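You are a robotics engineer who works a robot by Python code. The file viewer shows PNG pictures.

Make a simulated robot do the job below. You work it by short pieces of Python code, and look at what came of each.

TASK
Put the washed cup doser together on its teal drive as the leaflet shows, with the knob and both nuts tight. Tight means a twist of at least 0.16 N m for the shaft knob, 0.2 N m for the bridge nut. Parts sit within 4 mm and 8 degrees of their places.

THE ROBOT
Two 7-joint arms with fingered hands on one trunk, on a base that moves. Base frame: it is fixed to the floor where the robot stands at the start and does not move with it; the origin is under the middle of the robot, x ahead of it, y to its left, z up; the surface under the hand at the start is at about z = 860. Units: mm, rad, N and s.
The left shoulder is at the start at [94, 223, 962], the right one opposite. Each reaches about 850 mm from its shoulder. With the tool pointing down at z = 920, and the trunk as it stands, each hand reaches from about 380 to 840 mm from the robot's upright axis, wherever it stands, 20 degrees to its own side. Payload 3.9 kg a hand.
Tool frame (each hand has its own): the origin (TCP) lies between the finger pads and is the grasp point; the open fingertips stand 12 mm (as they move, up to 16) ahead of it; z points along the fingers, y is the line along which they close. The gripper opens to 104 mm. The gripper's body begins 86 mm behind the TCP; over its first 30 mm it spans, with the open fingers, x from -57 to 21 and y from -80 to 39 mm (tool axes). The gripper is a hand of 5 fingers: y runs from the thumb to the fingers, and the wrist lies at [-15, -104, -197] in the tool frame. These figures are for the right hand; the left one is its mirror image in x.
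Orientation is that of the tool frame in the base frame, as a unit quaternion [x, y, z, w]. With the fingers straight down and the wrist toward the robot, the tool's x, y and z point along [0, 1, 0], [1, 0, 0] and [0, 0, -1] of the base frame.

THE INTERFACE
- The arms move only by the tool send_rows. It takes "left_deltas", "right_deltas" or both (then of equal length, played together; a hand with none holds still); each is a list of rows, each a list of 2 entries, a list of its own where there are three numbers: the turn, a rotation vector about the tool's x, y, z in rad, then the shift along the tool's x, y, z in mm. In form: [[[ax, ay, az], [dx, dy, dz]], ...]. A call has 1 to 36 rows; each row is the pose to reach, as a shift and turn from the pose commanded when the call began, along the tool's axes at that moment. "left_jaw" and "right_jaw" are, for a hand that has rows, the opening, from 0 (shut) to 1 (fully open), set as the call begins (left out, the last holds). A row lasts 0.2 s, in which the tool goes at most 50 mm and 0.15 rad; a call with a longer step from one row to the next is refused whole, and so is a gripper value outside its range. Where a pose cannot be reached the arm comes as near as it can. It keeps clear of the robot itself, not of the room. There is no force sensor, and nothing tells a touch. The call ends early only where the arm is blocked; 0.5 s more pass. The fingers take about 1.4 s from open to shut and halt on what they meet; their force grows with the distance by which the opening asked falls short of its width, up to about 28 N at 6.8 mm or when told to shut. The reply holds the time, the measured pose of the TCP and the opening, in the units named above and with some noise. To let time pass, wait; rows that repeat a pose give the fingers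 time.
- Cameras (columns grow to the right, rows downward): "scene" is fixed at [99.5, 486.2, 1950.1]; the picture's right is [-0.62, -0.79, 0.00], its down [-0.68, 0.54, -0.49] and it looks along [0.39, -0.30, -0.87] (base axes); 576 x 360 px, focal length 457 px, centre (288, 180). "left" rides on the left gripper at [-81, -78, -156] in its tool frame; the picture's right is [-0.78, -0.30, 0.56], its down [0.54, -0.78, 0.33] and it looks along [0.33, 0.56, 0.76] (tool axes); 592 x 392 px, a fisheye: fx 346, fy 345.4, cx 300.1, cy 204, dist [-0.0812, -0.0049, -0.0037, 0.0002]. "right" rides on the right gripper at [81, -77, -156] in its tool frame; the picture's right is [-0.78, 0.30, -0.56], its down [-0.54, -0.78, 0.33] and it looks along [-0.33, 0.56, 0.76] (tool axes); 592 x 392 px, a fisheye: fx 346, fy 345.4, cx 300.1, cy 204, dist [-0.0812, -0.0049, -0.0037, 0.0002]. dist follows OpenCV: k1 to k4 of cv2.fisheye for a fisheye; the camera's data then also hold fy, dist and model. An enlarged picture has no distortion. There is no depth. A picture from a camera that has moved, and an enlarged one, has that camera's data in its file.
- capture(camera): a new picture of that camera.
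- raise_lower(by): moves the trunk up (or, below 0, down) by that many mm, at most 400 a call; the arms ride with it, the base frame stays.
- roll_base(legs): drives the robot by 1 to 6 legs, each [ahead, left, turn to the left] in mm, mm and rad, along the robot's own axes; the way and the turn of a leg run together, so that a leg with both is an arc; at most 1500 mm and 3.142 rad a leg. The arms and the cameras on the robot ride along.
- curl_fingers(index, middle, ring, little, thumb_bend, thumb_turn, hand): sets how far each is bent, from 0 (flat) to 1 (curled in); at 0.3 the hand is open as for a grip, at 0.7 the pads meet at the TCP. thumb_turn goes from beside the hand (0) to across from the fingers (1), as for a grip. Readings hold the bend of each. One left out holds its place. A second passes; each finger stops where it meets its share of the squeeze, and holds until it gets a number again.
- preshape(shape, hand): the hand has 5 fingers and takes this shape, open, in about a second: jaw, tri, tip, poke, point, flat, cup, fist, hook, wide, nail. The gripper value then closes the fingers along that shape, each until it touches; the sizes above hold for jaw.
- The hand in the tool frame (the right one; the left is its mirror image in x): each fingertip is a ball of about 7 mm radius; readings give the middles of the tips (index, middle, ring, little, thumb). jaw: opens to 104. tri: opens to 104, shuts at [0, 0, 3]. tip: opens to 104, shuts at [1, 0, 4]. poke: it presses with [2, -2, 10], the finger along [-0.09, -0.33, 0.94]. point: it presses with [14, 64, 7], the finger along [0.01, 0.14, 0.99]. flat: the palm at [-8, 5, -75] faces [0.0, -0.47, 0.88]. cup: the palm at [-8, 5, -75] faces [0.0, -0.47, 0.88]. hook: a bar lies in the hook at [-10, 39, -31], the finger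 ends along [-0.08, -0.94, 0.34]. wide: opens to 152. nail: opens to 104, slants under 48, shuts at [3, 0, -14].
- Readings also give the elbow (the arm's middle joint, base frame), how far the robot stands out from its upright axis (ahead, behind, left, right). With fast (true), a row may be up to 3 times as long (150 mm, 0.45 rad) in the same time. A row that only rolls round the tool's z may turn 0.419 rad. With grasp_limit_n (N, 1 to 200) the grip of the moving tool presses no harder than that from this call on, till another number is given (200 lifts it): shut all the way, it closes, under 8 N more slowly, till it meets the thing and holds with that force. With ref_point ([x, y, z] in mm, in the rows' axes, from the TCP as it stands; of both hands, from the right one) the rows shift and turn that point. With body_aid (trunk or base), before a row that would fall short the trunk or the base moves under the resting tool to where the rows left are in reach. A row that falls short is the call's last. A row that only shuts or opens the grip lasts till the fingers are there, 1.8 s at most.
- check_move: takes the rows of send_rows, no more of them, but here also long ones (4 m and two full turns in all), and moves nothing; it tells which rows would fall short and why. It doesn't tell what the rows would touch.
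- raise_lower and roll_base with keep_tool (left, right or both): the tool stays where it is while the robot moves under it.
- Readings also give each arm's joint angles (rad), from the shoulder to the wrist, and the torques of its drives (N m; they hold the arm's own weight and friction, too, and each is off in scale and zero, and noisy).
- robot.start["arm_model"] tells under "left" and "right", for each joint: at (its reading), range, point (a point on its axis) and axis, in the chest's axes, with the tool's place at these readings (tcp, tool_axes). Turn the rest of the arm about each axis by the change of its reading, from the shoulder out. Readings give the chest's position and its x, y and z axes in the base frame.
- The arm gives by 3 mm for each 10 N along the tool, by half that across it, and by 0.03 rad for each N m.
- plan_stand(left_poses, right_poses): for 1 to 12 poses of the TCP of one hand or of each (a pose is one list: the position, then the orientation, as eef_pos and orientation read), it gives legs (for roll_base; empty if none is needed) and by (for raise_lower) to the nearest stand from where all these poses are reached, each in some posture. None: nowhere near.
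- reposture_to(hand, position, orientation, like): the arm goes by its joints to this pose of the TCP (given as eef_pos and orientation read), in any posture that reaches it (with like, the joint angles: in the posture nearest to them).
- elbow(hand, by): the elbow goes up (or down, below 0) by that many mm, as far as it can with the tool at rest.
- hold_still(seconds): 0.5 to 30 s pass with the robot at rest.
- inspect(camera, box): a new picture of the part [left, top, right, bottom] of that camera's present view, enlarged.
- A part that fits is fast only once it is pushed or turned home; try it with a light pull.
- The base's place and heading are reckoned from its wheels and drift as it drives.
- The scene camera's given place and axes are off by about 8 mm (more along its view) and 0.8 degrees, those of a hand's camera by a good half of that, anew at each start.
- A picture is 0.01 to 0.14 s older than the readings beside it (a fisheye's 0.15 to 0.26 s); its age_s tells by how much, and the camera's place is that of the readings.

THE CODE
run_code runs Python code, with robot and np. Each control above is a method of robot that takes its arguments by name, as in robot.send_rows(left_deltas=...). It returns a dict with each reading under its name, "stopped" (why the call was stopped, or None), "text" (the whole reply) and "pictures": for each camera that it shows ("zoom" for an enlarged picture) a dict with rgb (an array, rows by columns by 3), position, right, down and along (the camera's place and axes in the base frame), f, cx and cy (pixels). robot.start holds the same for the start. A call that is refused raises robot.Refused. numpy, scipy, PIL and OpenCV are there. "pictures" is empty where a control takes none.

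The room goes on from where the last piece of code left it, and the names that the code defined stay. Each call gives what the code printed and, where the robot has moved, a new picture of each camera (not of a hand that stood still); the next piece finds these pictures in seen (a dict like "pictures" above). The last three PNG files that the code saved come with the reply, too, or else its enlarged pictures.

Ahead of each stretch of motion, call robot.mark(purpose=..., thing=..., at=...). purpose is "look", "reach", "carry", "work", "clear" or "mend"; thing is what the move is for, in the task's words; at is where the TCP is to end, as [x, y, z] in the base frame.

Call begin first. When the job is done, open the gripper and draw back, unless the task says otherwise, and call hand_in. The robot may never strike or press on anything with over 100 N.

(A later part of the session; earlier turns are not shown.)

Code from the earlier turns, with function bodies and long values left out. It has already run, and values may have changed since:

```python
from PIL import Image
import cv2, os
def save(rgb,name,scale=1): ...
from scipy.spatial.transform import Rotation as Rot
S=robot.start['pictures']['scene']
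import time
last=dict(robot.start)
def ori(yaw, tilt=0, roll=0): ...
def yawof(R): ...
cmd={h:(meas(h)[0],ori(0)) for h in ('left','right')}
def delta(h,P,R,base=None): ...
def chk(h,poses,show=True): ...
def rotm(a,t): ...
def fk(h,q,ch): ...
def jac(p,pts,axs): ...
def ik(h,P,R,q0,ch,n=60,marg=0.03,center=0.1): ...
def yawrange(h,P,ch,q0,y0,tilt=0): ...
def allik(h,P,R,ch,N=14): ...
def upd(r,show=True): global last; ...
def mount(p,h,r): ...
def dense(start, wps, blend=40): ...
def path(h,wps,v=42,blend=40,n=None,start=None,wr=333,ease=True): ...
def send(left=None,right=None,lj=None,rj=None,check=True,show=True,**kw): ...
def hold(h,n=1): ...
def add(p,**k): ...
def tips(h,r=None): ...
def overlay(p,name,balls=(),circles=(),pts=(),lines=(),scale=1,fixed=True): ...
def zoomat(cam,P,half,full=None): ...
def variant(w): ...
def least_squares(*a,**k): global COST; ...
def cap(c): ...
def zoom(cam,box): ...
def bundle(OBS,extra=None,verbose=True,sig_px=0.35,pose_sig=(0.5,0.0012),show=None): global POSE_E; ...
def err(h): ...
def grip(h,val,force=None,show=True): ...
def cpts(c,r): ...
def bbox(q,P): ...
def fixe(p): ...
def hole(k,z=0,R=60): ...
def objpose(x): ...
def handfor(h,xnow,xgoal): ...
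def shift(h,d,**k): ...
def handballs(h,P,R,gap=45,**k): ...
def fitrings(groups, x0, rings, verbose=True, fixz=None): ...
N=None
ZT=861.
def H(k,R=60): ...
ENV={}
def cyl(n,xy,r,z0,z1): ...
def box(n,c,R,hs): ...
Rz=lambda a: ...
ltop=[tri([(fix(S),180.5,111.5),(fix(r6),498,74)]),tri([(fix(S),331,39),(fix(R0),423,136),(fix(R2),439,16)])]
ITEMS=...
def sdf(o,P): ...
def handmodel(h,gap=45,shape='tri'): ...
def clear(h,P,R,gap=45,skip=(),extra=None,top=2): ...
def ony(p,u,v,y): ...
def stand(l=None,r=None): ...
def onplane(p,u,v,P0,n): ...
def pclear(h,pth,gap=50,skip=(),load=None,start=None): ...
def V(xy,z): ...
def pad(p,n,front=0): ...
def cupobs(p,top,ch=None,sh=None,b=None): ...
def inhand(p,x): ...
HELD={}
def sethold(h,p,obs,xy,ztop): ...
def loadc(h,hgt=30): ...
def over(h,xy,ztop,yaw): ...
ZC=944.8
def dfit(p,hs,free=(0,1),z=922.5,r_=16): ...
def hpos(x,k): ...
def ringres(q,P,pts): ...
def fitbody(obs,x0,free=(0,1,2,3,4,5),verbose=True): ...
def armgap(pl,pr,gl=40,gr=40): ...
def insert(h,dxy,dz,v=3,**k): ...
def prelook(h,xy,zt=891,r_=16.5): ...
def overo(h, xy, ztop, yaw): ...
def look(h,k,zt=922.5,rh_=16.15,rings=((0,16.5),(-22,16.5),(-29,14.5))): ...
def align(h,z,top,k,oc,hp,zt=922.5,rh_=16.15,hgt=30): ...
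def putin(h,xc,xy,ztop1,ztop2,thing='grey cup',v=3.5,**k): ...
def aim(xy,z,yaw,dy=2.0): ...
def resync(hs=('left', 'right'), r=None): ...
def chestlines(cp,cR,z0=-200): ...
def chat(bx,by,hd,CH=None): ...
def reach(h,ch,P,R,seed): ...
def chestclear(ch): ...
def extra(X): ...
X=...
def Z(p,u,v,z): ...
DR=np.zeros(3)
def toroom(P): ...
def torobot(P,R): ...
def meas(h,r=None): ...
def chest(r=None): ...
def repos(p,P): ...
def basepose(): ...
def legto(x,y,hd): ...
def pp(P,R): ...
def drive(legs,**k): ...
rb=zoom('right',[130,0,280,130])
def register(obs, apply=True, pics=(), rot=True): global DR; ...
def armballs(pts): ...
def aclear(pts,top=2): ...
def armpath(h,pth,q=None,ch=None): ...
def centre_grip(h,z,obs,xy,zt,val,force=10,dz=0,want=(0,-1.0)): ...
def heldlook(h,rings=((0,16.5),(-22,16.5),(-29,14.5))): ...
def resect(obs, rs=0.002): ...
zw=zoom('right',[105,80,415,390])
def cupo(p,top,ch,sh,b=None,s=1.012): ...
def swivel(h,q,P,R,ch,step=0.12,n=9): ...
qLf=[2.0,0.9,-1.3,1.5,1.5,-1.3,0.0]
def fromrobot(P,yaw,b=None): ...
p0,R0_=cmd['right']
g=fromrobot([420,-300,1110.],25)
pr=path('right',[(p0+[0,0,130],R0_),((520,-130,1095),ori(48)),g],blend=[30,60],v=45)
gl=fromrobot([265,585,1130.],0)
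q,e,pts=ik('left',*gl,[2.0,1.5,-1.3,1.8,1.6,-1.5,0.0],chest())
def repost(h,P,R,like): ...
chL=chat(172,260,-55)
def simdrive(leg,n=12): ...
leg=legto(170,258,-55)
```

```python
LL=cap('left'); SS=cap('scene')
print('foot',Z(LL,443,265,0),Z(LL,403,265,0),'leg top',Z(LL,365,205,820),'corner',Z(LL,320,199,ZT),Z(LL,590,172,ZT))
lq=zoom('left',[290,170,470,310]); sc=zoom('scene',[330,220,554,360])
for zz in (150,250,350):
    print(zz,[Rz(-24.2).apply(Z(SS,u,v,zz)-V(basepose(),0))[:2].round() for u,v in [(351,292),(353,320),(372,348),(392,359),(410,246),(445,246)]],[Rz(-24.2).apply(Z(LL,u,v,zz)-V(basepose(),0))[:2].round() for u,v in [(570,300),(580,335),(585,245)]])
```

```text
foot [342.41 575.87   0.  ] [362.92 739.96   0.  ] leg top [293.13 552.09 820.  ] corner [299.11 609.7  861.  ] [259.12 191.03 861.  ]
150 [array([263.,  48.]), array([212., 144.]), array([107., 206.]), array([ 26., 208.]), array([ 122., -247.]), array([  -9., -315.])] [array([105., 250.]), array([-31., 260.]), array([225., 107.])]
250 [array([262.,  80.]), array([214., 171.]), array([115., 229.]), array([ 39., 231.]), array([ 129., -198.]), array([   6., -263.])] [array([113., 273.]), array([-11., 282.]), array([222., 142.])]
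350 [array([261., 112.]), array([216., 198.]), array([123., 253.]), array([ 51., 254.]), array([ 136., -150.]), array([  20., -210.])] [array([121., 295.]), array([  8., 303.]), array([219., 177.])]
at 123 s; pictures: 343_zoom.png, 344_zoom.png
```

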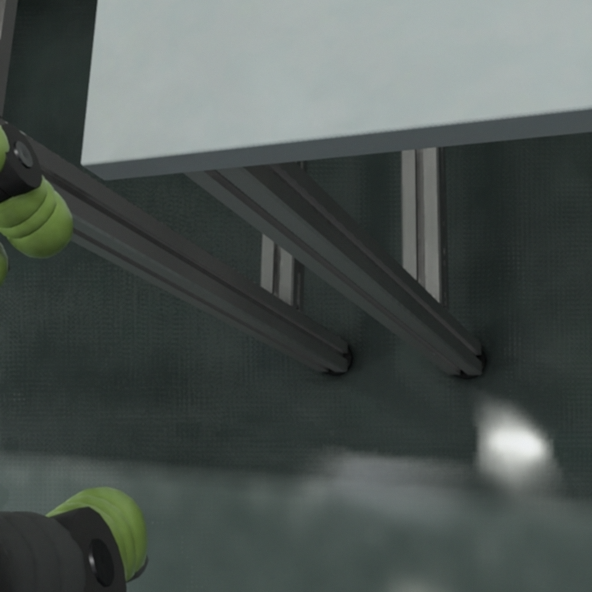

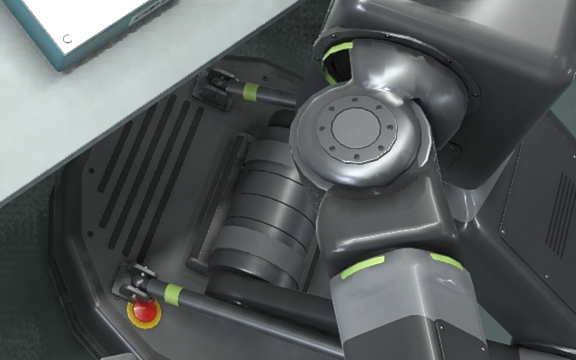

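```python
robot.mark(purpose='reach',thing='last grey cup',at=[800,378,1130])
r=drive([leg])
```

```text
clock 131.2 stopped stopped in leg 1: the robot was blocked (the scanner: something stands in the base's way); the commanded pose is now the measured one base [166.2, 240.9, -0.906] chest [171.6, 235.0, 1083.2]
left [ 787.89  396.53 1129.8 ] err [ 2.4   2.08 -0.2 ] [ 0.    0.   -0.28] gap 45.4 q [ 1.22  2.07 -0.55  1.6   2.02 -1.51 -0.24]
right [ 187.53 -267.46 1108.7 ] err [ 2.51  6.55 -1.3 ] [-0.16  0.04  0.09] gap 43.0 q [ 1.93  1.23 -1.02  1.97  1.73 -1.63  0.36]
[161.71 241.62 -51.86]
clock: 131.2
left_eef_pos: [792.5, 395.3, 1129.8]
left_orientation: [0.946, 0.324, 0.0, 0.0]
left_finger_gap: 45.4
left_shape: tri
left_bend: [0.52, 0.52, 0.95, 0.96, 0.53, 1.0]
left_fingertips: [[-9.2, 29.8, 5.8], [8.1, 30.0, 4.3], [24.5, -6.7, -55.4], [37.2, -9.4, -61.4], [0.3, -30.9, 3.5]]
left_joint angles: [1.223, 2.068, -0.546, 1.597, 2.021, -1.515, -0.236]
left_joint torques: [-0.25, 5.19, 4.71, -1.32, 0.14, 0.91, -0.06]
left_elbow: [523.8, 616.6, 1160.3]
right_eef_pos: [191.6, -268.2, 1108.7]
right_orientation: [0.852, 0.524, -0.001, 0.001]
right_finger_gap: 43.0
right_shape: tri
right_bend: [0.53, 0.54, 0.95, 0.96, 0.53, 1.0]
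right_fingertips: [[9.3, 28.1, 3.7], [-8.1, 28.2, 2.3], [-25.0, -7.4, -54.8], [-36.5, -8.6, -62.0], [0.4, -28.6, 3.4]]
right_joint angles: [1.927, 1.234, -1.016, 1.965, 1.726, -1.634, 0.365]
right_joint torques: [9.44, -2.17, 6.1, -2.18, -0.47, 0.8, -0.1]
right_elbow: [-142.7, -218.5, 1117.6]
trunk travel left (down, up): [-199.0, 193.0]
robot x, y, heading: [166.2, 240.9, -0.906]
stands out: [480.0, 416.0, 649.0, 600.0]
chest position: [171.6, 235.0, 1083.2]
chest axes: [[0.614, -0.778, -0.1327], [0.7849, 0.6196, -0.0006], [0.0827, -0.1037, 0.9912]]
stopped in leg 1: the robot was blocked (the scanner: something stands in the base's way); the commanded pose is now the measured one
at 131 s; pictures: scene, right, left
```

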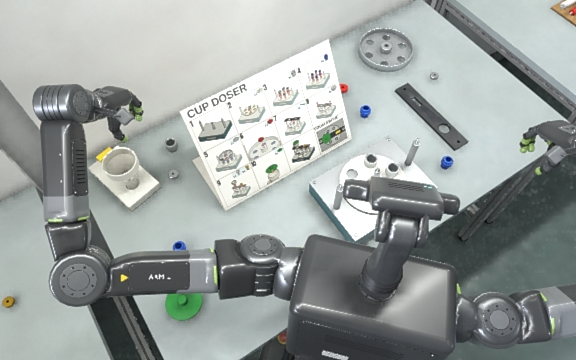

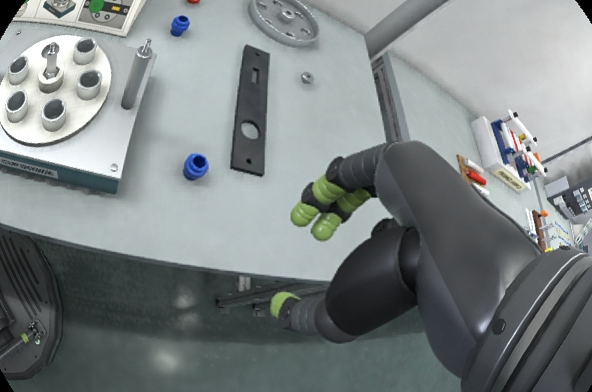

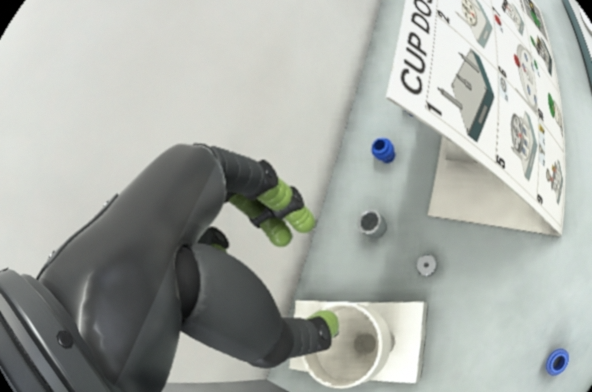

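```python
resync()
la=zoom('left',[350,80,590,300]); lb=zoom('left',[280,280,440,392]); ra=zoom('right',[0,0,280,200])
```

```text
at 131 s; pictures: 347_zoom.png, 348_zoom.png, 349_zoom.png
```

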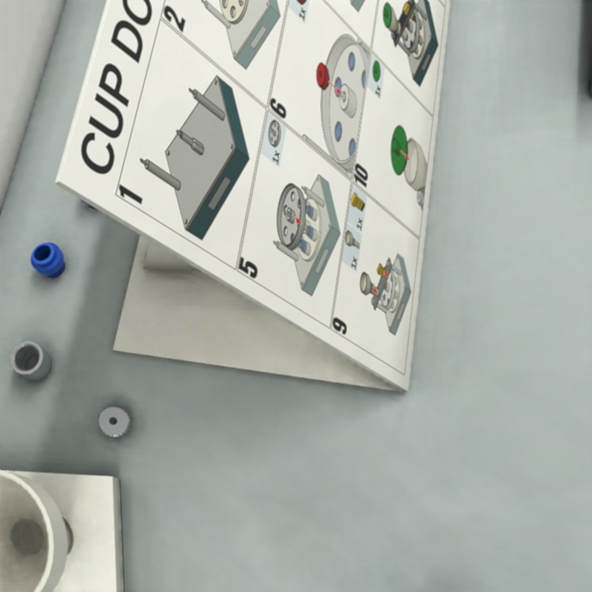

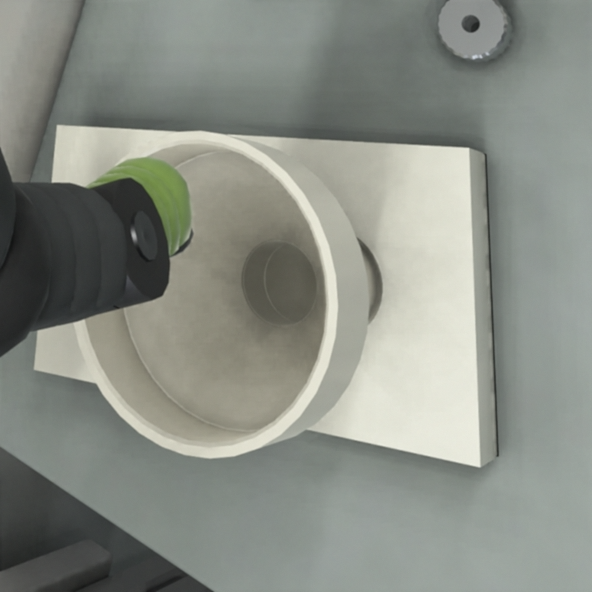

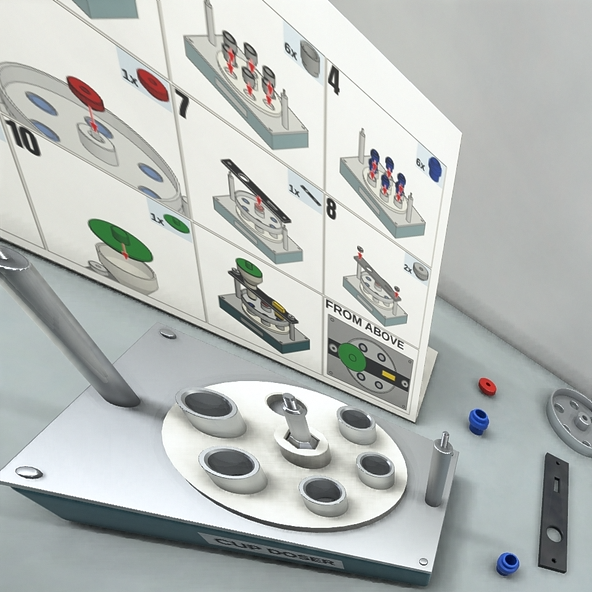

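```python
register([(la,X['nutL'],113,421),(lb,X['nutL'],471,23),(la,V(ITEMS['cupA'],891),28,357),(la,X['leafBL'],405,390),(lb,X['funnel'],203,295),(ra,X['sNR'],423,562),(ra,X['sNL'],29,473),(ra,X['sFL'],168,333),(ra,X['shaft'],288,397),(ra,X['studR'],444,433),(ra,X['b3'],510,560),(ra,X['brhole'],553,563)])
print(DR,basepose())
print('cupA',Z(la,28,357,891),'b6',Z(la,44,252,895),ITEMS['b6'],'nut',Z(lb,471,23,875.4),'foot',Z(la,113,350,864),'strut2',Z(la,144,269,864),Z(la,195,272,864),'top corner',Z(la,60,181,1125),Z(la,105,0,1125),'wall',Z(la,0,235,ZT),Z(la,58,30,ZT),Z(lb,72,0,ZT),Z(lb,32,175,ZT))
print('rack',[Z(lb,*uv,882) for uv in [(57,125),(470,148),(481,467),(34,370)]])
```

```text
shift at marks [ 0.46 -4.36] turn -0.52 res [[1.3, 1.8], [1.2, 1.4], [1.5, 1.1], [1.3, 1.6], [-1.0, 2.8], [-0.5, -1.3], [0.3, -2.9], [1.4, -2.4], [-0.4, -1.7], [0.1, 0.5], [-0.4, -0.7], [-5.0, -0.1]]
[-4.48  1.25 -0.47] [163.7  240.78 -52.38]
cupA [872.08 295.46 891.  ] b6 [874.92 186.72 895.  ] [876.14 184.8 ] nut [791.53 340.31 875.4 ] foot [803.48 274.8  864.  ] strut2 [786.6  193.94 864.  ] [744.42 198.43 864.  ] top corner [ 760.69  279.13 1125.  ] [ 755.97  182.58 1125.  ] wall [951.68 142.09 861.  ] [ 933.6  -157.59  861.  ] [985.18 358.04 861.  ] [984.22 443.25 861.  ]
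rack [array([962.11, 416.9 , 882.  ]), array([784. , 385.8, 882. ]), array([766.9 , 484.45, 882.  ]), array([944.79, 515.77, 882.  ])]
at 131 s; pictures: none, as the robot has not moved
```

```python
nrm=Rz(-4.9).apply([0,1,0])
e_=[onplane(rb,*uv,np.array([765.4,-63.1,864]),nrm) for uv in [(195,529),(170,400),(145,268)]]; print(e_)
ITEMS['cupA']=np.array([871.5,295.]); ITEMS['b6']=np.array([875.3,186.]); cyl('b6',ITEMS['b6'],16.5,ZT,895); cyl('cupA',ITEMS['cupA'],16.5,ZT,891)
box('rack',(864.5,450.7,871),Rz(9.9),(90.5,50,11)); box('wiper',(900,457,915),Rz(9.9),(22,22,35))
ENV['wall']=('box',np.array([944+50,0,1200.]),Rz(-5.1),np.array([50,1500,1200.]))
```

```text
[array([765.42, -63.1 , 863.94]), array([742.29, -61.12, 944.35]), array([ 725.8 ,  -59.71, 1002.27])]
at 131 s; pictures: none, as the robot has not moved
```

```python
for n in ('strut','strutb','strut2','strut2b'): ENV.pop(n)
for n,P in (('strutR',(765.4,-60,864)),('strutL',(786.6,191,864))):
    R_=Rz(-4.9)*Rot.from_euler('y',-16,degrees=True); box(n,np.array(P)+R_.apply([-35,0,110]),R_,(35,5,110))
for n in ('cupA','b6','b5'):
    sk=('table','cupA')+(('b6',) if n!='cupA' else ())+((n,))
    print(n,[(y,clear('left',V(ITEMS[n],886),ori(y),46,skip=sk)[0]) for y in range(-120,-49,10)])
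ch=chest()
for n,y in (('cupA',-70),('b6',-85),('b5',-95),('b5',-105)):
    q,e,pts=ik('left',V(ITEMS[n],886),ori(y),last['left_joint angles'],ch,center=0); print(n,y,q,round(e),pts[3],aclear(pts))
cA=ITEMS['cupA']; g=aim(cA,884.5,-72,1.0)
pl=path('left',[((850,330,1030),ori(-68)),(V(g[0],945),g[1]),g],blend=[50,25],v=36)
pclear('left',pl,47,skip=('cupA','table')); armpath('left',pl)
```

```text
cupA [(-120, (-7.2, 'wall')), (-110, (9.0, 'wall')), (-100, (26.4, 'wall')), (-90, (31.7, 'funnel')), (-80, (24.9, 'funnel')), (-70, (20.7, 'funnel')), (-60, (19.3, 'funnel')), (-50, (15.8, 'leaf'))]
b6 [(-120, (-20.6, 'wall')), (-110, (-4.5, 'wall')), (-100, (12.9, 'wall')), (-90, (23.2, 'b5')), (-80, (22.7, 'wall')), (-70, (16.0, 'leaf')), (-60, (8.8, 'strutL')), (-50, (-1.5, 'strutL'))]
b5 [(-120, (6.7, 'wall')), (-110, (22.8, 'wall')), (-100, (17.5, 'strutL')), (-90, (0.7, 'strutL')), (-80, (-5.6, 'strutL')), (-70, (-8.4, 'leaf')), (-60, (-13.6, 'leaf')), (-50, (-15.4, 'leaf'))]
cupA -70 [ 1.38  1.76 -1.3   1.51  2.02 -0.98 -0.68] 0 [ 601.03  570.53 1097.5 ] [(35, 'funnel'), (79, 'wall')]
b6 -85 [ 1.27  1.45 -1.06  1.36  1.93 -1.15 -0.76] 0 [ 657.19  494.51 1063.95] [(36, 'funnel'), (38, 'wall')]
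b5 -95 [ 1.24  1.26 -0.93  1.37  1.82 -1.24 -0.74] 0 [ 677.1   442.35 1038.  ] [(17, 'leaf'), (41, 'funnel')]
b5 -105 [ 1.28  1.2  -0.94  1.26  1.88 -1.35 -0.94] 0 [ 681.86  425.25 1035.36] [(19, 'leaf'), (29, 'wall')]
left 11 rows, clear [(20.7, 'funnel', 10), (34.8, 'wall', 8), (42.1, 'b6', 10), (54.1, 'leaf', 7)]
arm ((34, 'funnel'), 10, 0) end q [ 1.18  1.76 -1.16  1.5   2.1  -0.96 -0.75] elbow [ 603.57  566.81 1108.  ]
at 131 s; pictures: none, as the robot has not moved
```

```python
robot.mark(purpose='reach',thing='last grey cup',at=g[0].tolist())
r=send(pl)
lz=prelook('left',cA)
lw=zoom('left',[250,0,592,250])
```

```text
clock 133.9 stopped None base [166.2, 240.9, -0.906] chest [172.1, 234.6, 1083.3]
left [871.45 292.54 885.7 ] err [-0.35 -1.51  1.2 ] [ 0.13 -0.1  -0.06] gap 45.4 q [ 1.16  1.78 -1.13  1.52  2.1  -0.96 -0.73]
right [ 185.4  -268.82 1108.5 ] err [ 0.5 -0.3 -0.2] [-0.  0.  0.] gap 43.0 q [ 1.93  1.23 -1.02  1.97  1.73 -1.63  0.36]
[871.25 293.18 885.94]
at 134 s; pictures: scene, left, a.png
```

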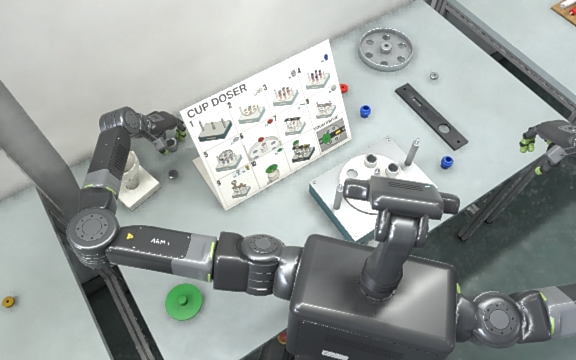

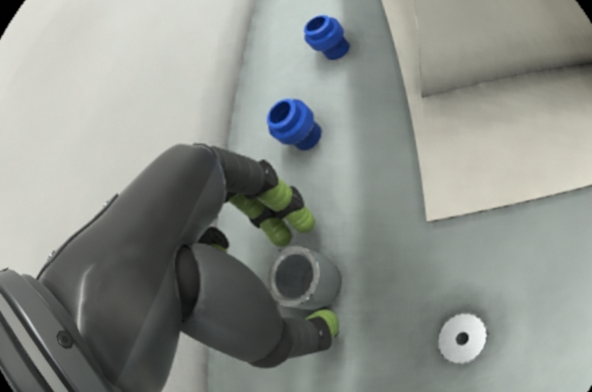

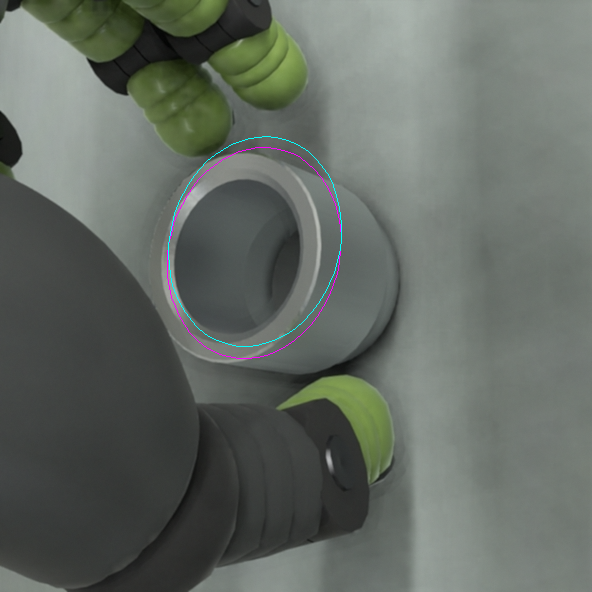

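```python
l56=zoom('left',[235,5,385,155])
fitbody([(lz,(0,0,-0.3),16.65,[148,322,152,363])],[*cA,891,0,0,0],free=(0,1,2))
x=centre_grip('left',lz,[(lz,(0,0,-0.3),16.65,[148,322,152,363])],cA,891,0.245,dz=-1.0,want=(0.5,-1))
ENV.pop('cupA'); HELD['left']=(np.array([0.5,-1.0,-6.5]),np.array([0,0,-1.]))
z,top=heldlook('left',((0,16.65),(-22,16.7),(-29,14.7))); save(l56['rgb'],'b.png')
```

```text
fit [874.73 295.26 891.99   0.     0.     0.  ] res [[1, -1, -1, 1]]
fit [875.37 295.01 891.     0.     0.     0.  ] res [[1, -1, 0, 0]]
shift [ 3.95  0.72 -1.  ]
28.7 [[-9.0, 20.0, 3.1], [9.2, 19.4, 4.3], [24.5, -7.2, -63.1], [36.4, -7.2, -68.5], [0.1, -22.1, 2.9]] [-1.48  1.24 -0.4 ]
[874.1  296.48 890.08]
at 137 s; pictures: scene, left, a.png, b.png
```

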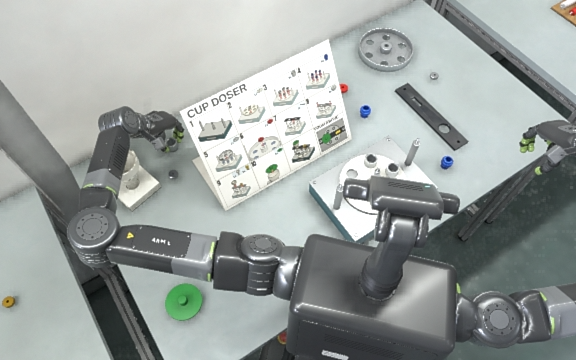

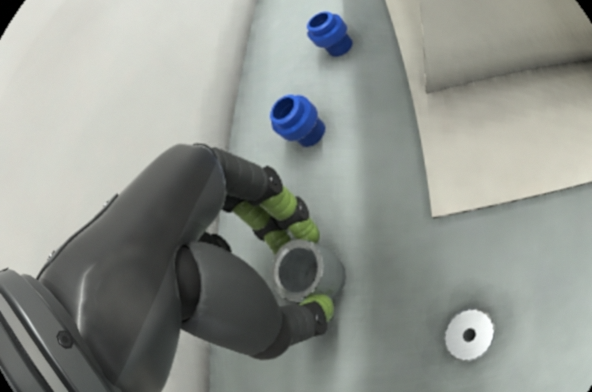

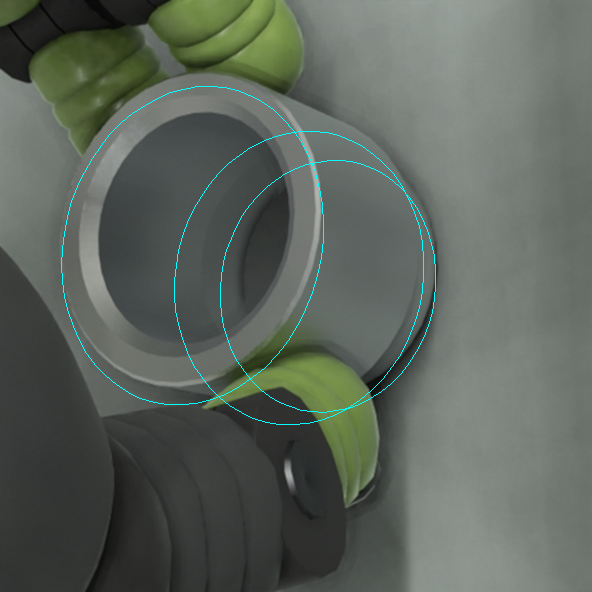

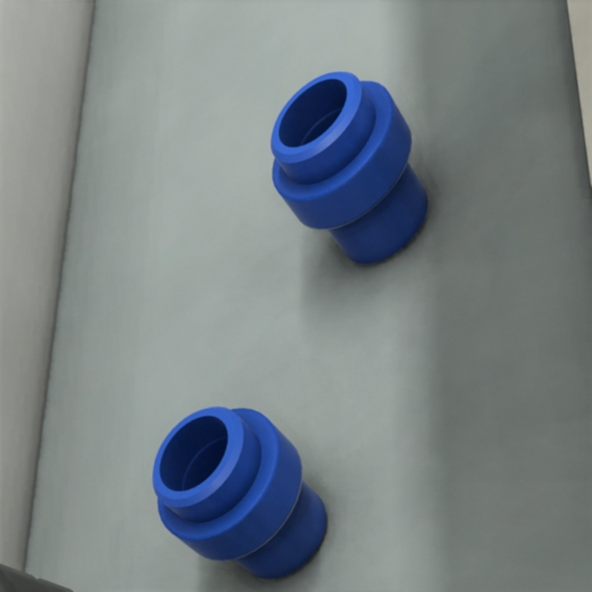

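```python
b6m=Z(l56,193,453,895)[:2]; b5m=Z(l56,313,113,895)[:2]; print(b6m,b5m)
HELD['left']=(np.array([0.3,0.3,-7.0]),np.array([0,0.02,-1.]))
print([(y,clear('left',V(H(0),940),ori(y),45,skip=('disc','drive'))[0]) for y in range(-130,1,10)])
g=overo('left',H(0),ZC+12,-56)
pl=path('left',[(cmd['left'][0]+[0,0,60],cmd['left'][1]),((835,360,1062),ori(-68)),((620,368,1068),ori(-55)),((490,110,1072),ori(-56)),(V(g[0],1062),g[1]),g],blend=[25,50,90,60,35],v=46)
assert pclear('left',pl,30,skip=('disc','drive','table'),load=loadc('left'))>5; armpath('left',pl)
robot.mark(purpose='carry',thing='last grey cup',at=g[0].tolist())
r=send(pl+[g]); print(r['left_fingertips'])
z,top=look('left',0,rings=((0,16.65),(-22,16.7),(-29,14.7))); zw=zoom('left',[270,70,592,392]); save(zw['rgb'],'c.png')
```

```text
[877.83 185.97] [842.36 107.51]
[(-130, (-0.2, 'hub')), (-120, (1.0, 'c5')), (-110, (-0.9, 'c5')), (-100, (-0.1, 'c5')), (-90, (-0.0, 'c5')), (-80, (-0.9, 'c5')), (-70, (0.9, 'c5')), (-60, (5.0, 'c5')), (-50, (5.0, 'c1')), (-40, (3.0, 'c1')), (-30, (3.0, 'c1')), (-20, (5.0, 'c1')), (-10, (8.6, 'c1')), (0, (7.3, 'hub'))]
left 23 rows, clear [(13.4, 'c5', 22), (15.3, 'c1', 22), (24.6, 'hub', 22), (24.9, 'funnel', 0)]
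arm ((48, 'funnel'), 0, 0) end q [-0.85  2.54  1.26  2.36  1.26 -1.33  1.75] elbow [ 649.75  257.   1226.49]
left hand would fall short: row 14 (row 14: joint 4 at its end (1 is at the shoulder); short by 11.0 mm and 0.0 rad; another posture of the arm reaches the last pose; with body_aid the robot looks for a place from which the rows are in reach)
left fingertips at the last pose, as now bent (base frame): [[477.0, -41.0, 948.0], [492.0, -31.0, 947.0], [489.0, 2.0, 1013.0], [498.0, 8.0, 1019.0], [461.0, -1.0, 947.0]]
Traceback (most recent call last):
  File "code128", line 9, in <module>
    r=send(pl+[g]); print(r['left_fingertips'])
  File "code26", line 47, in send
    if 'fall short' in t: print(t); raise Exception('not sent')
                                    ^^^^^^^^^^^^^^^^^^^^^^^^^^^
Exception: not sent
at 137 s; pictures: scene
```

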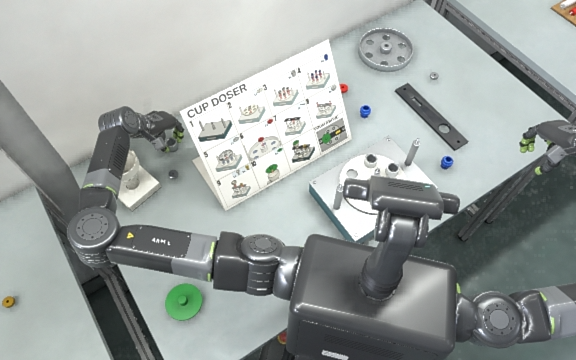

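```python
def armtrace(h,pth,every=3):
    q=np.array(last[h+'_joint angles']); ch=chest()
    for i,(P,R) in enumerate(pth):
        q,e,pts=ik(h,P,R,q,ch,n=14,center=0.0)
        if i%every==0 or i==len(pth)-1: print(i,P.round(),q.round(1),round(e),pts[3].round(),aclear(pts,1))
pl=path('left',[(cmd['left'][0]+[0,0,60],cmd['left'][1]),((835,360,1062),ori(-70)),((650,365,1065),ori(-70)),((605,130,1068),ori(-68)),(V(g[0],1062),g[1]),g],blend=[25,50,70,60,35],v=46)
pclear('left',pl,30,skip=('disc','drive','table'),load=loadc('left')); armtrace('left',pl,2)
print(robot.check_move(left_deltas=[delta('left',*x) for x in pl])['text'])
```

```text
left 22 rows, clear [(13.4, 'c5', 21), (14.3, 'strutL', 11), (15.3, 'c1', 21), (24.6, 'hub', 21)]
0 [876. 295. 900.] [ 1.2  1.8 -1.1  1.5  2.1 -1.  -0.7] 0 [ 605.  566. 1108.] [(49, 'funnel')]
2 [866. 311. 973.] [ 1.2  1.8 -0.9  1.5  2.  -1.2 -0.6] 0 [ 595.  575. 1115.] [(84, 'wall')]
4 [ 832.  352. 1047.] [ 1.3  1.9 -0.8  1.5  2.1 -1.4 -0.6] 0 [ 568.  595. 1130.] [(123, 'wall')]
6 [ 745.  362. 1063.] [ 1.4  2.1 -0.8  1.8  2.2 -1.4 -0.5] 0 [ 501.  633. 1141.] [(161, 'table')]
8 [ 659.  343. 1065.] [ 1.5  2.3 -0.8  2.1  2.2 -1.3 -0.3] 0 [ 450.  651. 1141.] [(161, 'table')]
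10 [ 629.  258. 1066.] [ 1.2  2.2 -0.6  2.3  2.2 -1.2  0. ] 0 [ 497.  627. 1170.] [(161, 'table')]
12 [ 611.  168. 1067.] [ 0.7  2.  -0.   2.3  2.  -1.1  0.4] 0 [ 570.  567. 1203.] [(161, 'table')]
14 [ 568.   88. 1066.] [ 0.2  2.3  0.4  2.3  2.  -0.9  0.8] 0 [ 559.  490. 1299.] [(161, 'table')]
16 [ 507.   20. 1064.] [-0.   2.5  0.7  2.3  1.9 -0.9  1.2] 0 [ 546.  398. 1347.] [(161, 'table')]
18 [ 469.  -22. 1014.] [-0.6  2.5  1.2  2.3  1.5 -1.3  1.6] 0 [ 624.  290. 1277.] [(129, 'studL')]
20 [469. -22. 959.] [-0.8  2.5  1.3  2.4  1.3 -1.3  1.7] 0 [ 646.  262. 1235.] [(74, 'studL')]
21 [469. -22. 950.] [-0.9  2.5  1.3  2.4  1.3 -1.3  1.7] 0 [ 650.  257. 1226.] [(65, 'studL')]
every row is in reach
left fingertips at the last pose, as now bent (base frame): [[477.0, -41.0, 948.0], [492.0, -31.0, 947.0], [489.0, 2.0, 1013.0], [498.0, 8.0, 1019.0], [461.0, -1.0, 947.0]]
at 137 s; pictures: scene
```

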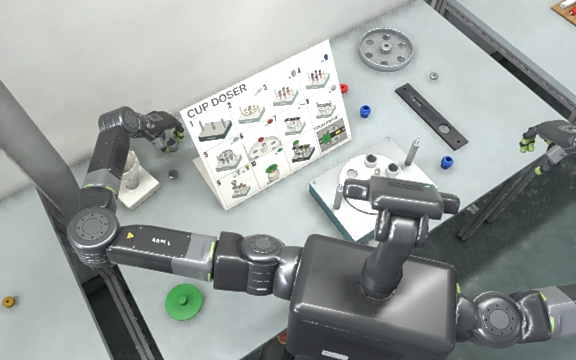

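```python
r=send(pl[:14]); print(toroom(r['left_elbow']))
armtrace('left',pl[14:],2)
```

```text
clock 140.1 stopped None base [166.2, 240.9, -0.906] chest [170.2, 233.7, 1082.8]
left [ 593.88  126.82 1067.8 ] err [0.19 1.19 0.52] [ 0.28 -0.26 -0.24] gap 24.3 q [ 0.41  2.12  0.23  2.3   1.99 -1.    0.56]
right [ 184.49 -270.31 1108.3 ] err [-0.41 -1.8  -0.4 ] [ 0.06 -0.1   0.  ] gap 43.0 q [ 1.93  1.23 -1.02  1.97  1.73 -1.63  0.36]
[ 572.32  532.42 1251.7 ]
0 [ 568.   88. 1066.] [ 0.2  2.3  0.4  2.3  2.  -0.9  0.7] 0 [ 555.  490. 1301.] [(163, 'table')]
2 [ 507.   20. 1064.] [-0.   2.5  0.7  2.3  1.9 -0.9  1.2] 0 [ 542.  398. 1349.] [(163, 'table')]
4 [ 469.  -22. 1014.] [-0.6  2.5  1.2  2.3  1.5 -1.2  1.6] 0 [ 618.  293. 1284.] [(129, 'studL')]
6 [469. -22. 959.] [-0.8  2.5  1.2  2.4  1.3 -1.3  1.7] 0 [ 640.  265. 1243.] [(74, 'studL')]
7 [469. -22. 950.] [-0.8  2.5  1.2  2.4  1.3 -1.3  1.8] 0 [ 644.  260. 1235.] [(65, 'studL')]
at 140 s; pictures: scene, left
```

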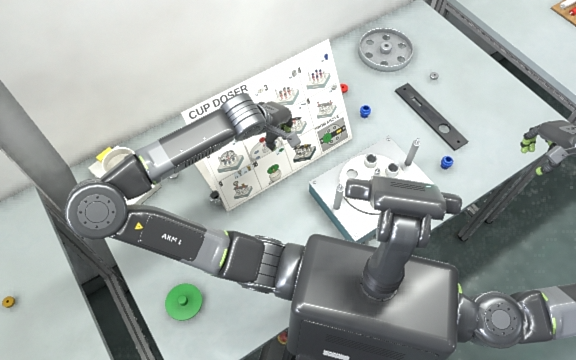

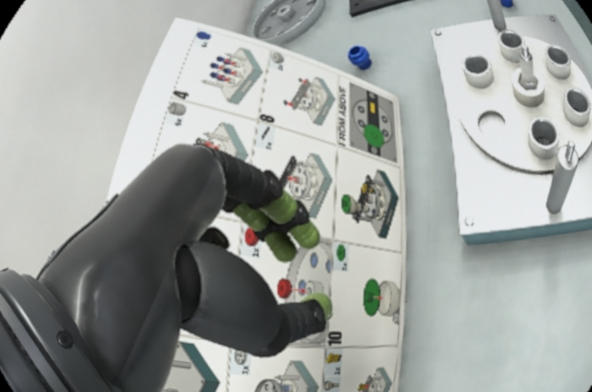

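```python
a=zoom('scene',[170,165,266,225]); b=zoom('scene',[70,120,294,260]); print(last['left_fingertips'])
```

```text
[[-7.9, 19.4, 4.5], [9.2, 19.4, 4.3], [24.8, -6.8, -55.2], [36.7, -7.9, -62.2], [0.4, -21.1, 3.4]]
at 140 s; pictures: 367_zoom.png, 368_zoom.png
```

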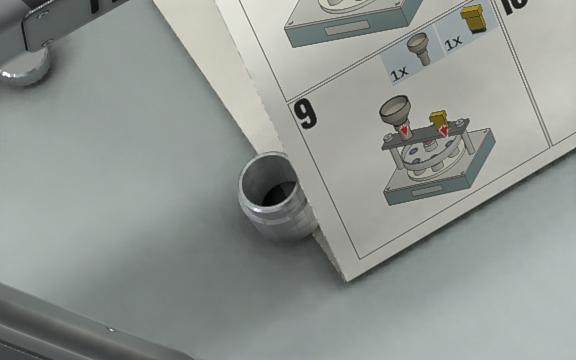

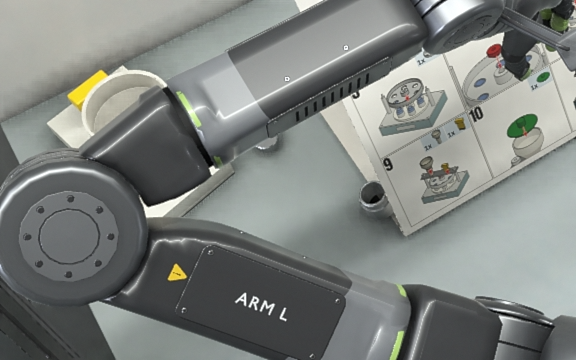

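```python
a=zoom('scene',[185,177,249,217]); 
x,_=fitbody([(a,(0,0,0),14.5,[(0,0)])],[660,290,891,0,0,0],free=(0,),verbose=False)
P=Z(S,215,195,891); print(P)
overlay(a,'a.png',circles=[(P,14.5),(P-[0,0,8],16.7),(P-[0,0,30],16.7)],lines=[[X['leafBL'],ltop[0][0]],[X['leafBL'],(803.5,274.8,864)]]); save(a['rgb'],'b.png')
SS=cap('scene'); d=np.abs(SS['rgb'].astype(int)-S['rgb'].astype(int)).sum(2); save(np.clip(d[20:330,60:420]*2,0,255),'c.png',2)
```

```text
[655.27 288.84 891.  ]
at 140 s; pictures: a.png, b.png, c.png
```

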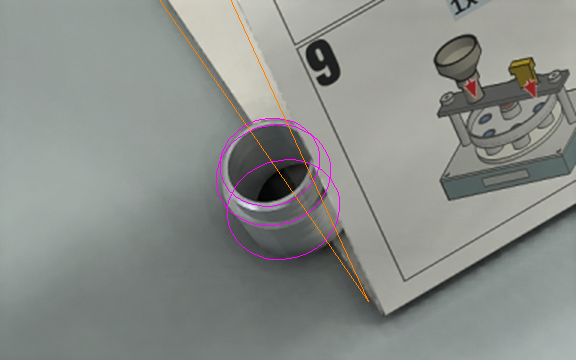

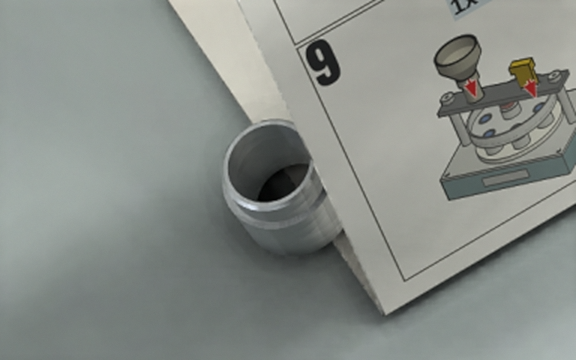

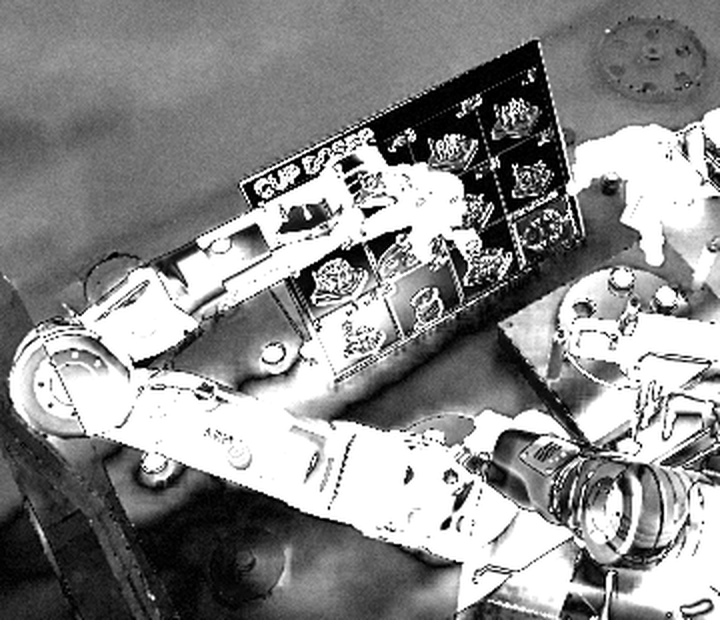

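```python
import glob
fs=sorted(glob.glob('pics/*scene*.png')); print(len(fs),fs[-3:])
g0=cv2.cvtColor(S['rgb'].astype(np.uint8),cv2.COLOR_RGB2GRAY).astype(np.float32)
def shiftof(g,u,v,w=9):
    t=cv2.resize(g0[v-w:v+w,u-w:u+w],None,fx=4,fy=4,interpolation=cv2.INTER_CUBIC); s_=cv2.resize(g[v-w-4:v+w+4,u-w-4:u+w+4],None,fx=4,fy=4,interpolation=cv2.INTER_CUBIC)
    m=cv2.matchTemplate(s_,t,cv2.TM_CCOEFF_NORMED); _,mx,_,l=cv2.minMaxLoc(m); return ((l[0]-16)/4,(l[1]-16)/4) if mx>0.75 else None
prev=None
for f in fs:
    g=cv2.cvtColor(np.array(Image.open(f).convert('RGB')),cv2.COLOR_RGB2GRAY).astype(np.float32)
    o=[shiftof(g,*uv) for uv in [(240,189),(331,137),(318,79),(272,172)]]
    if prev is None or any(a and b and max(abs(a[0]-b[0]),abs(a[1]-b[1]))>0.3 for a,b in zip(o,prev)): print(f,o)
    prev=[a or b for a,b in zip(o,prev or o)]
```

```text
71 ['pics/363_scene.png', 'pics/366_scene.png', 'pics/370_scene.png']
pics/000_scene.png [(0.0, 0.0), (0.0, 0.0), (0.0, 0.0), (0.0, 0.0)]
pics/366_scene.png [(1.75, 0.75), (0.75, -0.5), (0.5, -0.25), (1.5, 0.25)]
at 140 s; pictures: none, as the robot has not moved
```

```python
nb=Z(a,384,313,863.5); ob=Z(a,369,301,863.5); print(nb,X['leafBL'])
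LEAF0={n:ENV[n] for n in ('leaf','strutR','strutL')}
def moveleaf(dBL,dBR):
    a0=X['leafBL'][:2]; b0=X['leafBR'][:2]; a1=a0+dBL; b1=b0+dBR
    th=np.degrees(np.arctan2(*(a1-b1)[::-1])-np.arctan2(*(a0-b0)[::-1])); dR=Rz(th); sh=V((a1+b1)/2,0)-dR.apply(V((a0+b0)/2,0))
    for n,o in LEAF0.items(): ENV[n]=('box',dR.apply(o[1])+sh,dR*o[2],o[3])
    print(th,sh); return dR,sh
for n,P in (('strutR',(765.4,-60,864)),('strutL',(786.6,191,864))):
    R_=Rz(-4.9)*Rot.from_euler('y',-16,degrees=True); LEAF0[n]=('box',np.array(P)+R_.apply([-15,0,95]),R_,np.array([15,5,95.]))
o=LEAF0['leaf']; LEAF0['leaf']=('box',o[1]+o[2].apply([2,0,0])*np.sign(o[2].apply([1,0,0])[0]),o[2],o[3]+[0.5,0,0])
dB=Z(S,226.9,211.9,863.5)-Z(S,225,211,863.5); dA=Z(S,352.5,138.4,863.5)-Z(S,352,139,863.5); print(dB,dA)
moveleaf(dB[:2],dA[:2])
cA=np.array([655.3,288.8]); res_=[]
for yaw in range(-60,31,10):
    for roll in (0,15,25,35,45):
        R=ori(yaw,0,-roll); P=V(cA,881)
        res_.append((yaw,roll,clear('left',P,R,42,top=1)[0],R.apply([0,0,-1]).round(1)))
for roll in (0,15,25,35,45): print(roll,[(y,c) for y,r_,c,_ in res_ if r_==roll],[u for y,r_,c,u in res_ if r_==roll and y==0])
```

```text
[607.34 285.19 863.5 ] [613.22 286.67 863.3 ]
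[-5.27 -2.46  0.  ] [ 0.68 -2.56  0.  ]
0.8151601206506618 [ -1.12 -10.98   0.  ]
0 [(-60, (-13.0, 'leaf')), (-50, (-16.0, 'leaf')), (-40, (-18.7, 'leaf')), (-30, (-18.1, 'leaf')), (-20, (-16.3, 'leaf')), (-10, (-14.6, 'leaf')), (0, (-11.1, 'leaf')), (10, (-9.0, 'leaf')), (20, (-10.1, 'leaf')), (30, (-9.2, 'leaf'))] [array([0., 0., 1.])]
15 [(-60, (-7.6, 'leaf')), (-50, (-5.4, 'leaf')), (-40, (-2.2, 'leaf')), (-30, (1.4, 'leaf')), (-20, (5.1, 'leaf')), (-10, (4.3, 'leaf')), (0, (-0.9, 'leaf')), (10, (-6.1, 'leaf')), (20, (-9.3, 'leaf')), (30, (-10.4, 'leaf'))] [array([0. , 0.3, 1. ])]
25 [(-60, (5.8, 'table')), (-50, (5.8, 'table')), (-40, (5.8, 'table')), (-30, (5.8, 'table')), (-20, (5.8, 'table')), (-10, (3.8, 'leaf')), (0, (-0.3, 'leaf')), (10, (-5.5, 'leaf')), (20, (-9.0, 'leaf')), (30, (-10.8, 'leaf'))] [array([0. , 0.4, 0.9])]
35 [(-60, (4.8, 'table')), (-50, (4.8, 'table')), (-40, (4.8, 'table')), (-30, (4.8, 'table')), (-20, (4.8, 'table')), (-10, (3.3, 'leaf')), (0, (-0.4, 'leaf')), (10, (-4.9, 'leaf')), (20, (-8.0, 'leaf')), (30, (-10.4, 'leaf'))] [array([0. , 0.6, 0.8])]
45 [(-60, (-1.4, 'funnel')), (-50, (4.2, 'table')), (-40, (4.2, 'table')), (-30, (4.2, 'table')), (-20, (4.2, 'table')), (-10, (2.9, 'leaf')), (0, (-0.7, 'leaf')), (10, (-4.4, 'leaf')), (20, (-6.7, 'leaf')), (30, (-10.3, 'leaf'))] [array([0. , 0.7, 0.7])]
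at 140 s; pictures: none, as the robot has not moved
```

```python
RA=ori(-38,0,-24); pre=V(cA,881)+RA.apply([0,0,-62])+[0,8,0]
cyl('cupA',cA,16.7,ZT,891)
pl=path('left',[((630,300,1066),ori(-58)),((665,345,1010),ori(-42,0,-18)),(pre,RA)],blend=[60,40],v=42)
pclear('left',pl,47); armtrace('left',pl,3)
robot.mark(purpose='mend',thing='fallen grey cup',at=pre.tolist())
r=send(pl,lj=0.45)
la=zoomat('left',V(cA,878),55)
```

```text
left 12 rows, clear [(17.9, 'leaf', 9), (41.9, 'cupA', 11), (58.1, 'funnel', 11), (61.5, 'strutL', 3)]
0 [ 596.  139. 1067.] [ 0.5  2.1  0.2  2.3  2.  -1.   0.5] 0 [ 569.  543. 1238.] [(162, 'table')]
3 [ 618.  241. 1066.] [ 1.3  2.  -0.5  2.3  2.  -1.3  0.4] 0 [ 524.  617. 1154.] [(162, 'table')]
6 [ 649.  324. 1036.] [ 1.6  2.3 -0.9  2.3  2.1 -1.2  0.1] 0 [ 436.  657. 1123.] [(162, 'lidknob')]
9 [669. 326. 961.] [ 1.6  2.4 -1.3  2.3  2.  -1.   0.2] 0 [ 420.  662. 1103.] [(144, 'funnel')]
11 [671. 317. 938.] [ 1.6  2.4 -1.4  2.3  2.  -0.9  0.2] 0 [ 425.  661. 1101.] [(123, 'funnel')]
clock 143.6 stopped None base [166.2, 240.9, -0.906] chest [172.3, 235.7, 1080.9]
left [672.86 318.28 940.3 ] err [2.03 1.61 2.66] [ 0.08 -0.07 -0.34] gap 44.4 q [ 1.57  2.38 -1.39  2.27  2.01 -0.87  0.17]
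right [ 183.71 -267.81 1108.  ] err [-1.19  0.71 -0.7 ] [-0.  0.  0.] gap 43.0 q [ 1.93  1.23 -1.02  1.97  1.73 -1.63  0.36]
at 144 s; pictures: scene, left, 374_zoom.png
```

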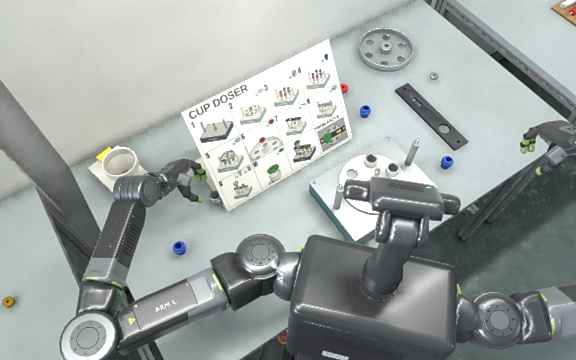

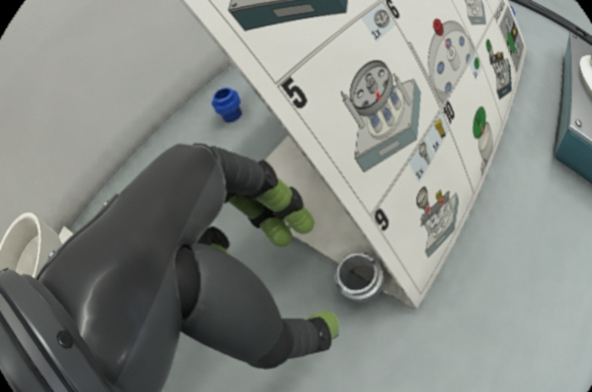

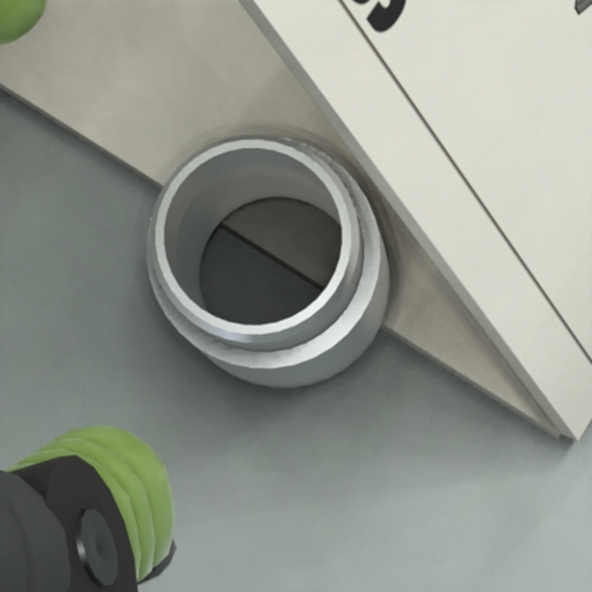

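```python
oc=[(la,(0,0,0),12.6,[(164,245),(250,148),(342,240),(255,324)]),(la,(0,0,-8),16.7,[(381,260),(270,368),(340,340)]),(la,(0,0,-30),12.6,[(200,275),(270,197),(235,210),(325,213)]),(la,(0,0,-29.5),16.7,[(389,280),(290,388),(350,365)])]
xa,Ra=fitbody(oc,[*cA,893,0,0,0],free=range(5)); print(xa[:3]+Ra.apply([0,0,-30]))
xa2,Ra2=fitbody(oc+[(a,(0,0,-1.3),14.7,[222,N,119,212]),(a,(0,0,-29.5),16.7,[N,N,N,254])],xa,free=range(5)); print(xa2[:3]+Ra2.apply([0,0,-30]))
print('foot edge',Z(la,0,85,864),Z(la,160,186,864),Z(la,385,325,864),Z(la,560,435,864),'corner',Z(la,577,440,863))
print('spigot radius',[np.linalg.norm(Z(la,*uv,xa[2]-1.3)[:2]-xa[:2]) for uv in [(360,260),(260,345)]],[np.linalg.norm(Z(la,*uv,xa[2])[:2]-xa[:2]) for uv in [(156,245),(350,245),(255,334)]])
```

```text
fit [657.19 289.64 891.39  -8.95   0.89   0.  ] res [[0, 0, -3, -3], [2, 1, 1], [-1, 1, 1, -1], [-1, 0, 0]]
[656.73 284.98 861.76]
fit [657.68 288.78 887.88  -9.16   0.75   0.  ] res [[2, 3, -3, -4], [2, 1, 1], [1, 2, 2, 0], [0, 1, 1], [-3, 0, -2, -3], [0, 0, 0, -3]]
[657.29 284.   858.27]
foot edge [712.97 279.64 864.  ] [679.95 281.83 864.  ] [639.34 284.13 864.  ] [611.37 285.95 864.  ] corner [609.12 285.11 863.  ]
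spigot radius [np.float64(14.784807830462608), np.float64(15.001914072155733)] [np.float64(13.54726739850245), np.float64(13.275348396622062), np.float64(13.878446375402078)]
at 144 s; pictures: none, as the robot has not moved
```

```python
moveleaf(np.array([-4.3,-1.3]),np.array([0.7,-2.0]))
box('foot',(688,70.5,862.5),Rz(-4.0),(96,210,2.5))
cupc=np.array([657.0,287.2,878.0]); cax=Ra.apply([0,0,1.])
best=[]
for yaw in range(-60,-9,5):
    for roll in range(6,26,2):
        for tilt in (-8,-4,0,4,8):
            R=ori(yaw,tilt,-roll); P=cupc+cax*2.5+R.apply([0,1,0])
            c=min(clear('left',P+R.apply([0,0,-d]),R,43,skip=('cupA','table','foot'),top=1)[0][0] for d in (0,15))
            best.append((round(np.degrees(np.arccos(np.dot(R.apply([0,0,-1]),cax))),1),c,yaw,tilt,roll,round(np.degrees(np.arcsin(np.dot(R.apply([0,1,0]),cax))),1)))
print(sorted(b for b in best if b[1]>5)[:6])
def frame(zax,yax):
    z_=np.array(zax,float); z_/=np.linalg.norm(z_); y_=np.array(yax,float)-z_*np.dot(yax,z_); y_/=np.linalg.norm(y_); return Rot.from_matrix(np.c_[np.cross(y_,z_),y_,z_])
def follow(h,q,a,b,ch,n=10):
    worst=0
    for t in np.linspace(0,1,n+1)[1:]:
        P=a[0]+(b[0]-a[0])*t; R=a[1]*Rot.from_rotvec((a[1].inv()*b[1]).as_rotvec()*t)
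        q,e,pts=ik(h,P,R,q,ch,n=10,center=0); worst=max(worst,e)
    return q,worst,pts
ch=chest(); qL=np.array(last['left_joint angles']); qR=np.array(last['right_joint angles']); out=[]; t0=time.time()
for Ph in [(540,130,1010),(550,60,1050),(500,170,1000),(520,60,1110)]:
  Ph=np.array(Ph,float)
  for az in (-140,-165,170):
    for el in (0,25):
      zl=np.array([np.cos(np.radians(az))*np.cos(np.radians(el)),np.sin(np.radians(az))*np.cos(np.radians(el)),np.sin(np.radians(el))])
      for sp in (-50,0,50,90):
        RL=frame(zl,np.cross([0,0,1],zl))*Rot.from_euler('z',sp,degrees=True)
        cl=clear('left',Ph,RL,30,top=1)[0]
        if cl[0]<15: continue
        q1,e1,p1=follow('left',qL,cmd['left'],(Ph,RL),ch,8)
        if e1>8 or aclear(p1,1)[0][0]<15: continue
        for rel in (101.5,-101.5):
            RRr=frame(-zl,Rot.from_rotvec(zl*np.radians(rel)).apply(RL.apply([0,1,0])))
            cr=clear('right',Ph,RRr,45,top=1)[0]
            if cr[0]<15: continue
            q2,e2,p2=follow('right',qR,cmd['right'],(Ph,RRr),ch,8)
            if e2>8 or aclear(p2,1)[0][0]<15: continue
            out.append((tuple(Ph),az,el,sp,rel,cl,cr,q1.round(1).tolist(),q2.round(1).tolist(),round(np.degrees((RL*cmd['left'][1].inv()).magnitude())),round(np.degrees((RRr*cmd['right'][1].inv()).magnitude()))))
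for o in out: print(o)
print(time.time()-t0)
```

```text
0.6908228241558134 [-0.81 -8.83  0.  ]
[(np.float64(7.3), 5.2, -15, 0, 16, np.float64(-1.5)), (np.float64(7.5), 5.3, -20, 4, 16, np.float64(1.7)), (np.float64(7.5), 5.4, -15, 4, 16, np.float64(2.5)), (np.float64(7.6), 5.5, -20, 0, 16, np.float64(-2.2)), (np.float64(9.2), 5.3, -15, 0, 18, np.float64(-1.5)), (np.float64(9.4), 8.1, -20, 4, 18, np.float64(1.7))]
((np.float64(550.0), np.float64(60.0), np.float64(1050.0)), -140, 0, -50, -101.5, (36.0, 'leaf'), (45.2, 'studL'), [1.3, 1.7, -1.0, 2.3, 2.3, -0.7, 1.6], [1.8, 0.2, -1.6, 1.5, 2.8, -1.0, 3.0], 77, 176)
((np.float64(520.0), np.float64(60.0), np.float64(1110.0)), -140, 0, -50, 101.5, (91.4, 'leaf'), (24.0, 'shaft'), [1.2, 1.6, -0.7, 2.3, 2.3, -0.8, 1.9], [0.8, 0.2, -0.9, 2.1, -0.0, -0.3, 1.6], 77, 94)
((np.float64(520.0), np.float64(60.0), np.float64(1110.0)), -140, 0, 0, -101.5, (67.5, 'leaf'), (52.5, 'studL'), [1.9, 1.7, -1.6, 2.5, 2.7, -0.2, 0.5], [2.1, 0.4, -1.6, 1.9, 2.3, -0.7, 3.0], 67, 141)
((np.float64(520.0), np.float64(60.0), np.float64(1110.0)), -140, 25, -50, 101.5, (42.6, 'leaf'), (72.7, 'studL'), [2.0, 1.7, -1.8, 2.4, 2.8, -0.5, 1.3], [1.4, 0.4, -1.1, 2.2, 0.5, -0.6, 1.5], 99, 71)
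((np.float64(520.0), np.float64(60.0), np.float64(1110.0)), -165, 0, -50, -101.5, (31.9, 'leaf'), (47.1, 'studL'), [1.3, 1.3, -0.8, 2.0, 2.5, -1.2, 1.5], [1.7, 0.4, -1.2, 2.0, 1.9, -0.6, -2.2], 75, 166)
3.2294809818267822
at 144 s; pictures: none, as the robot has not moved
```

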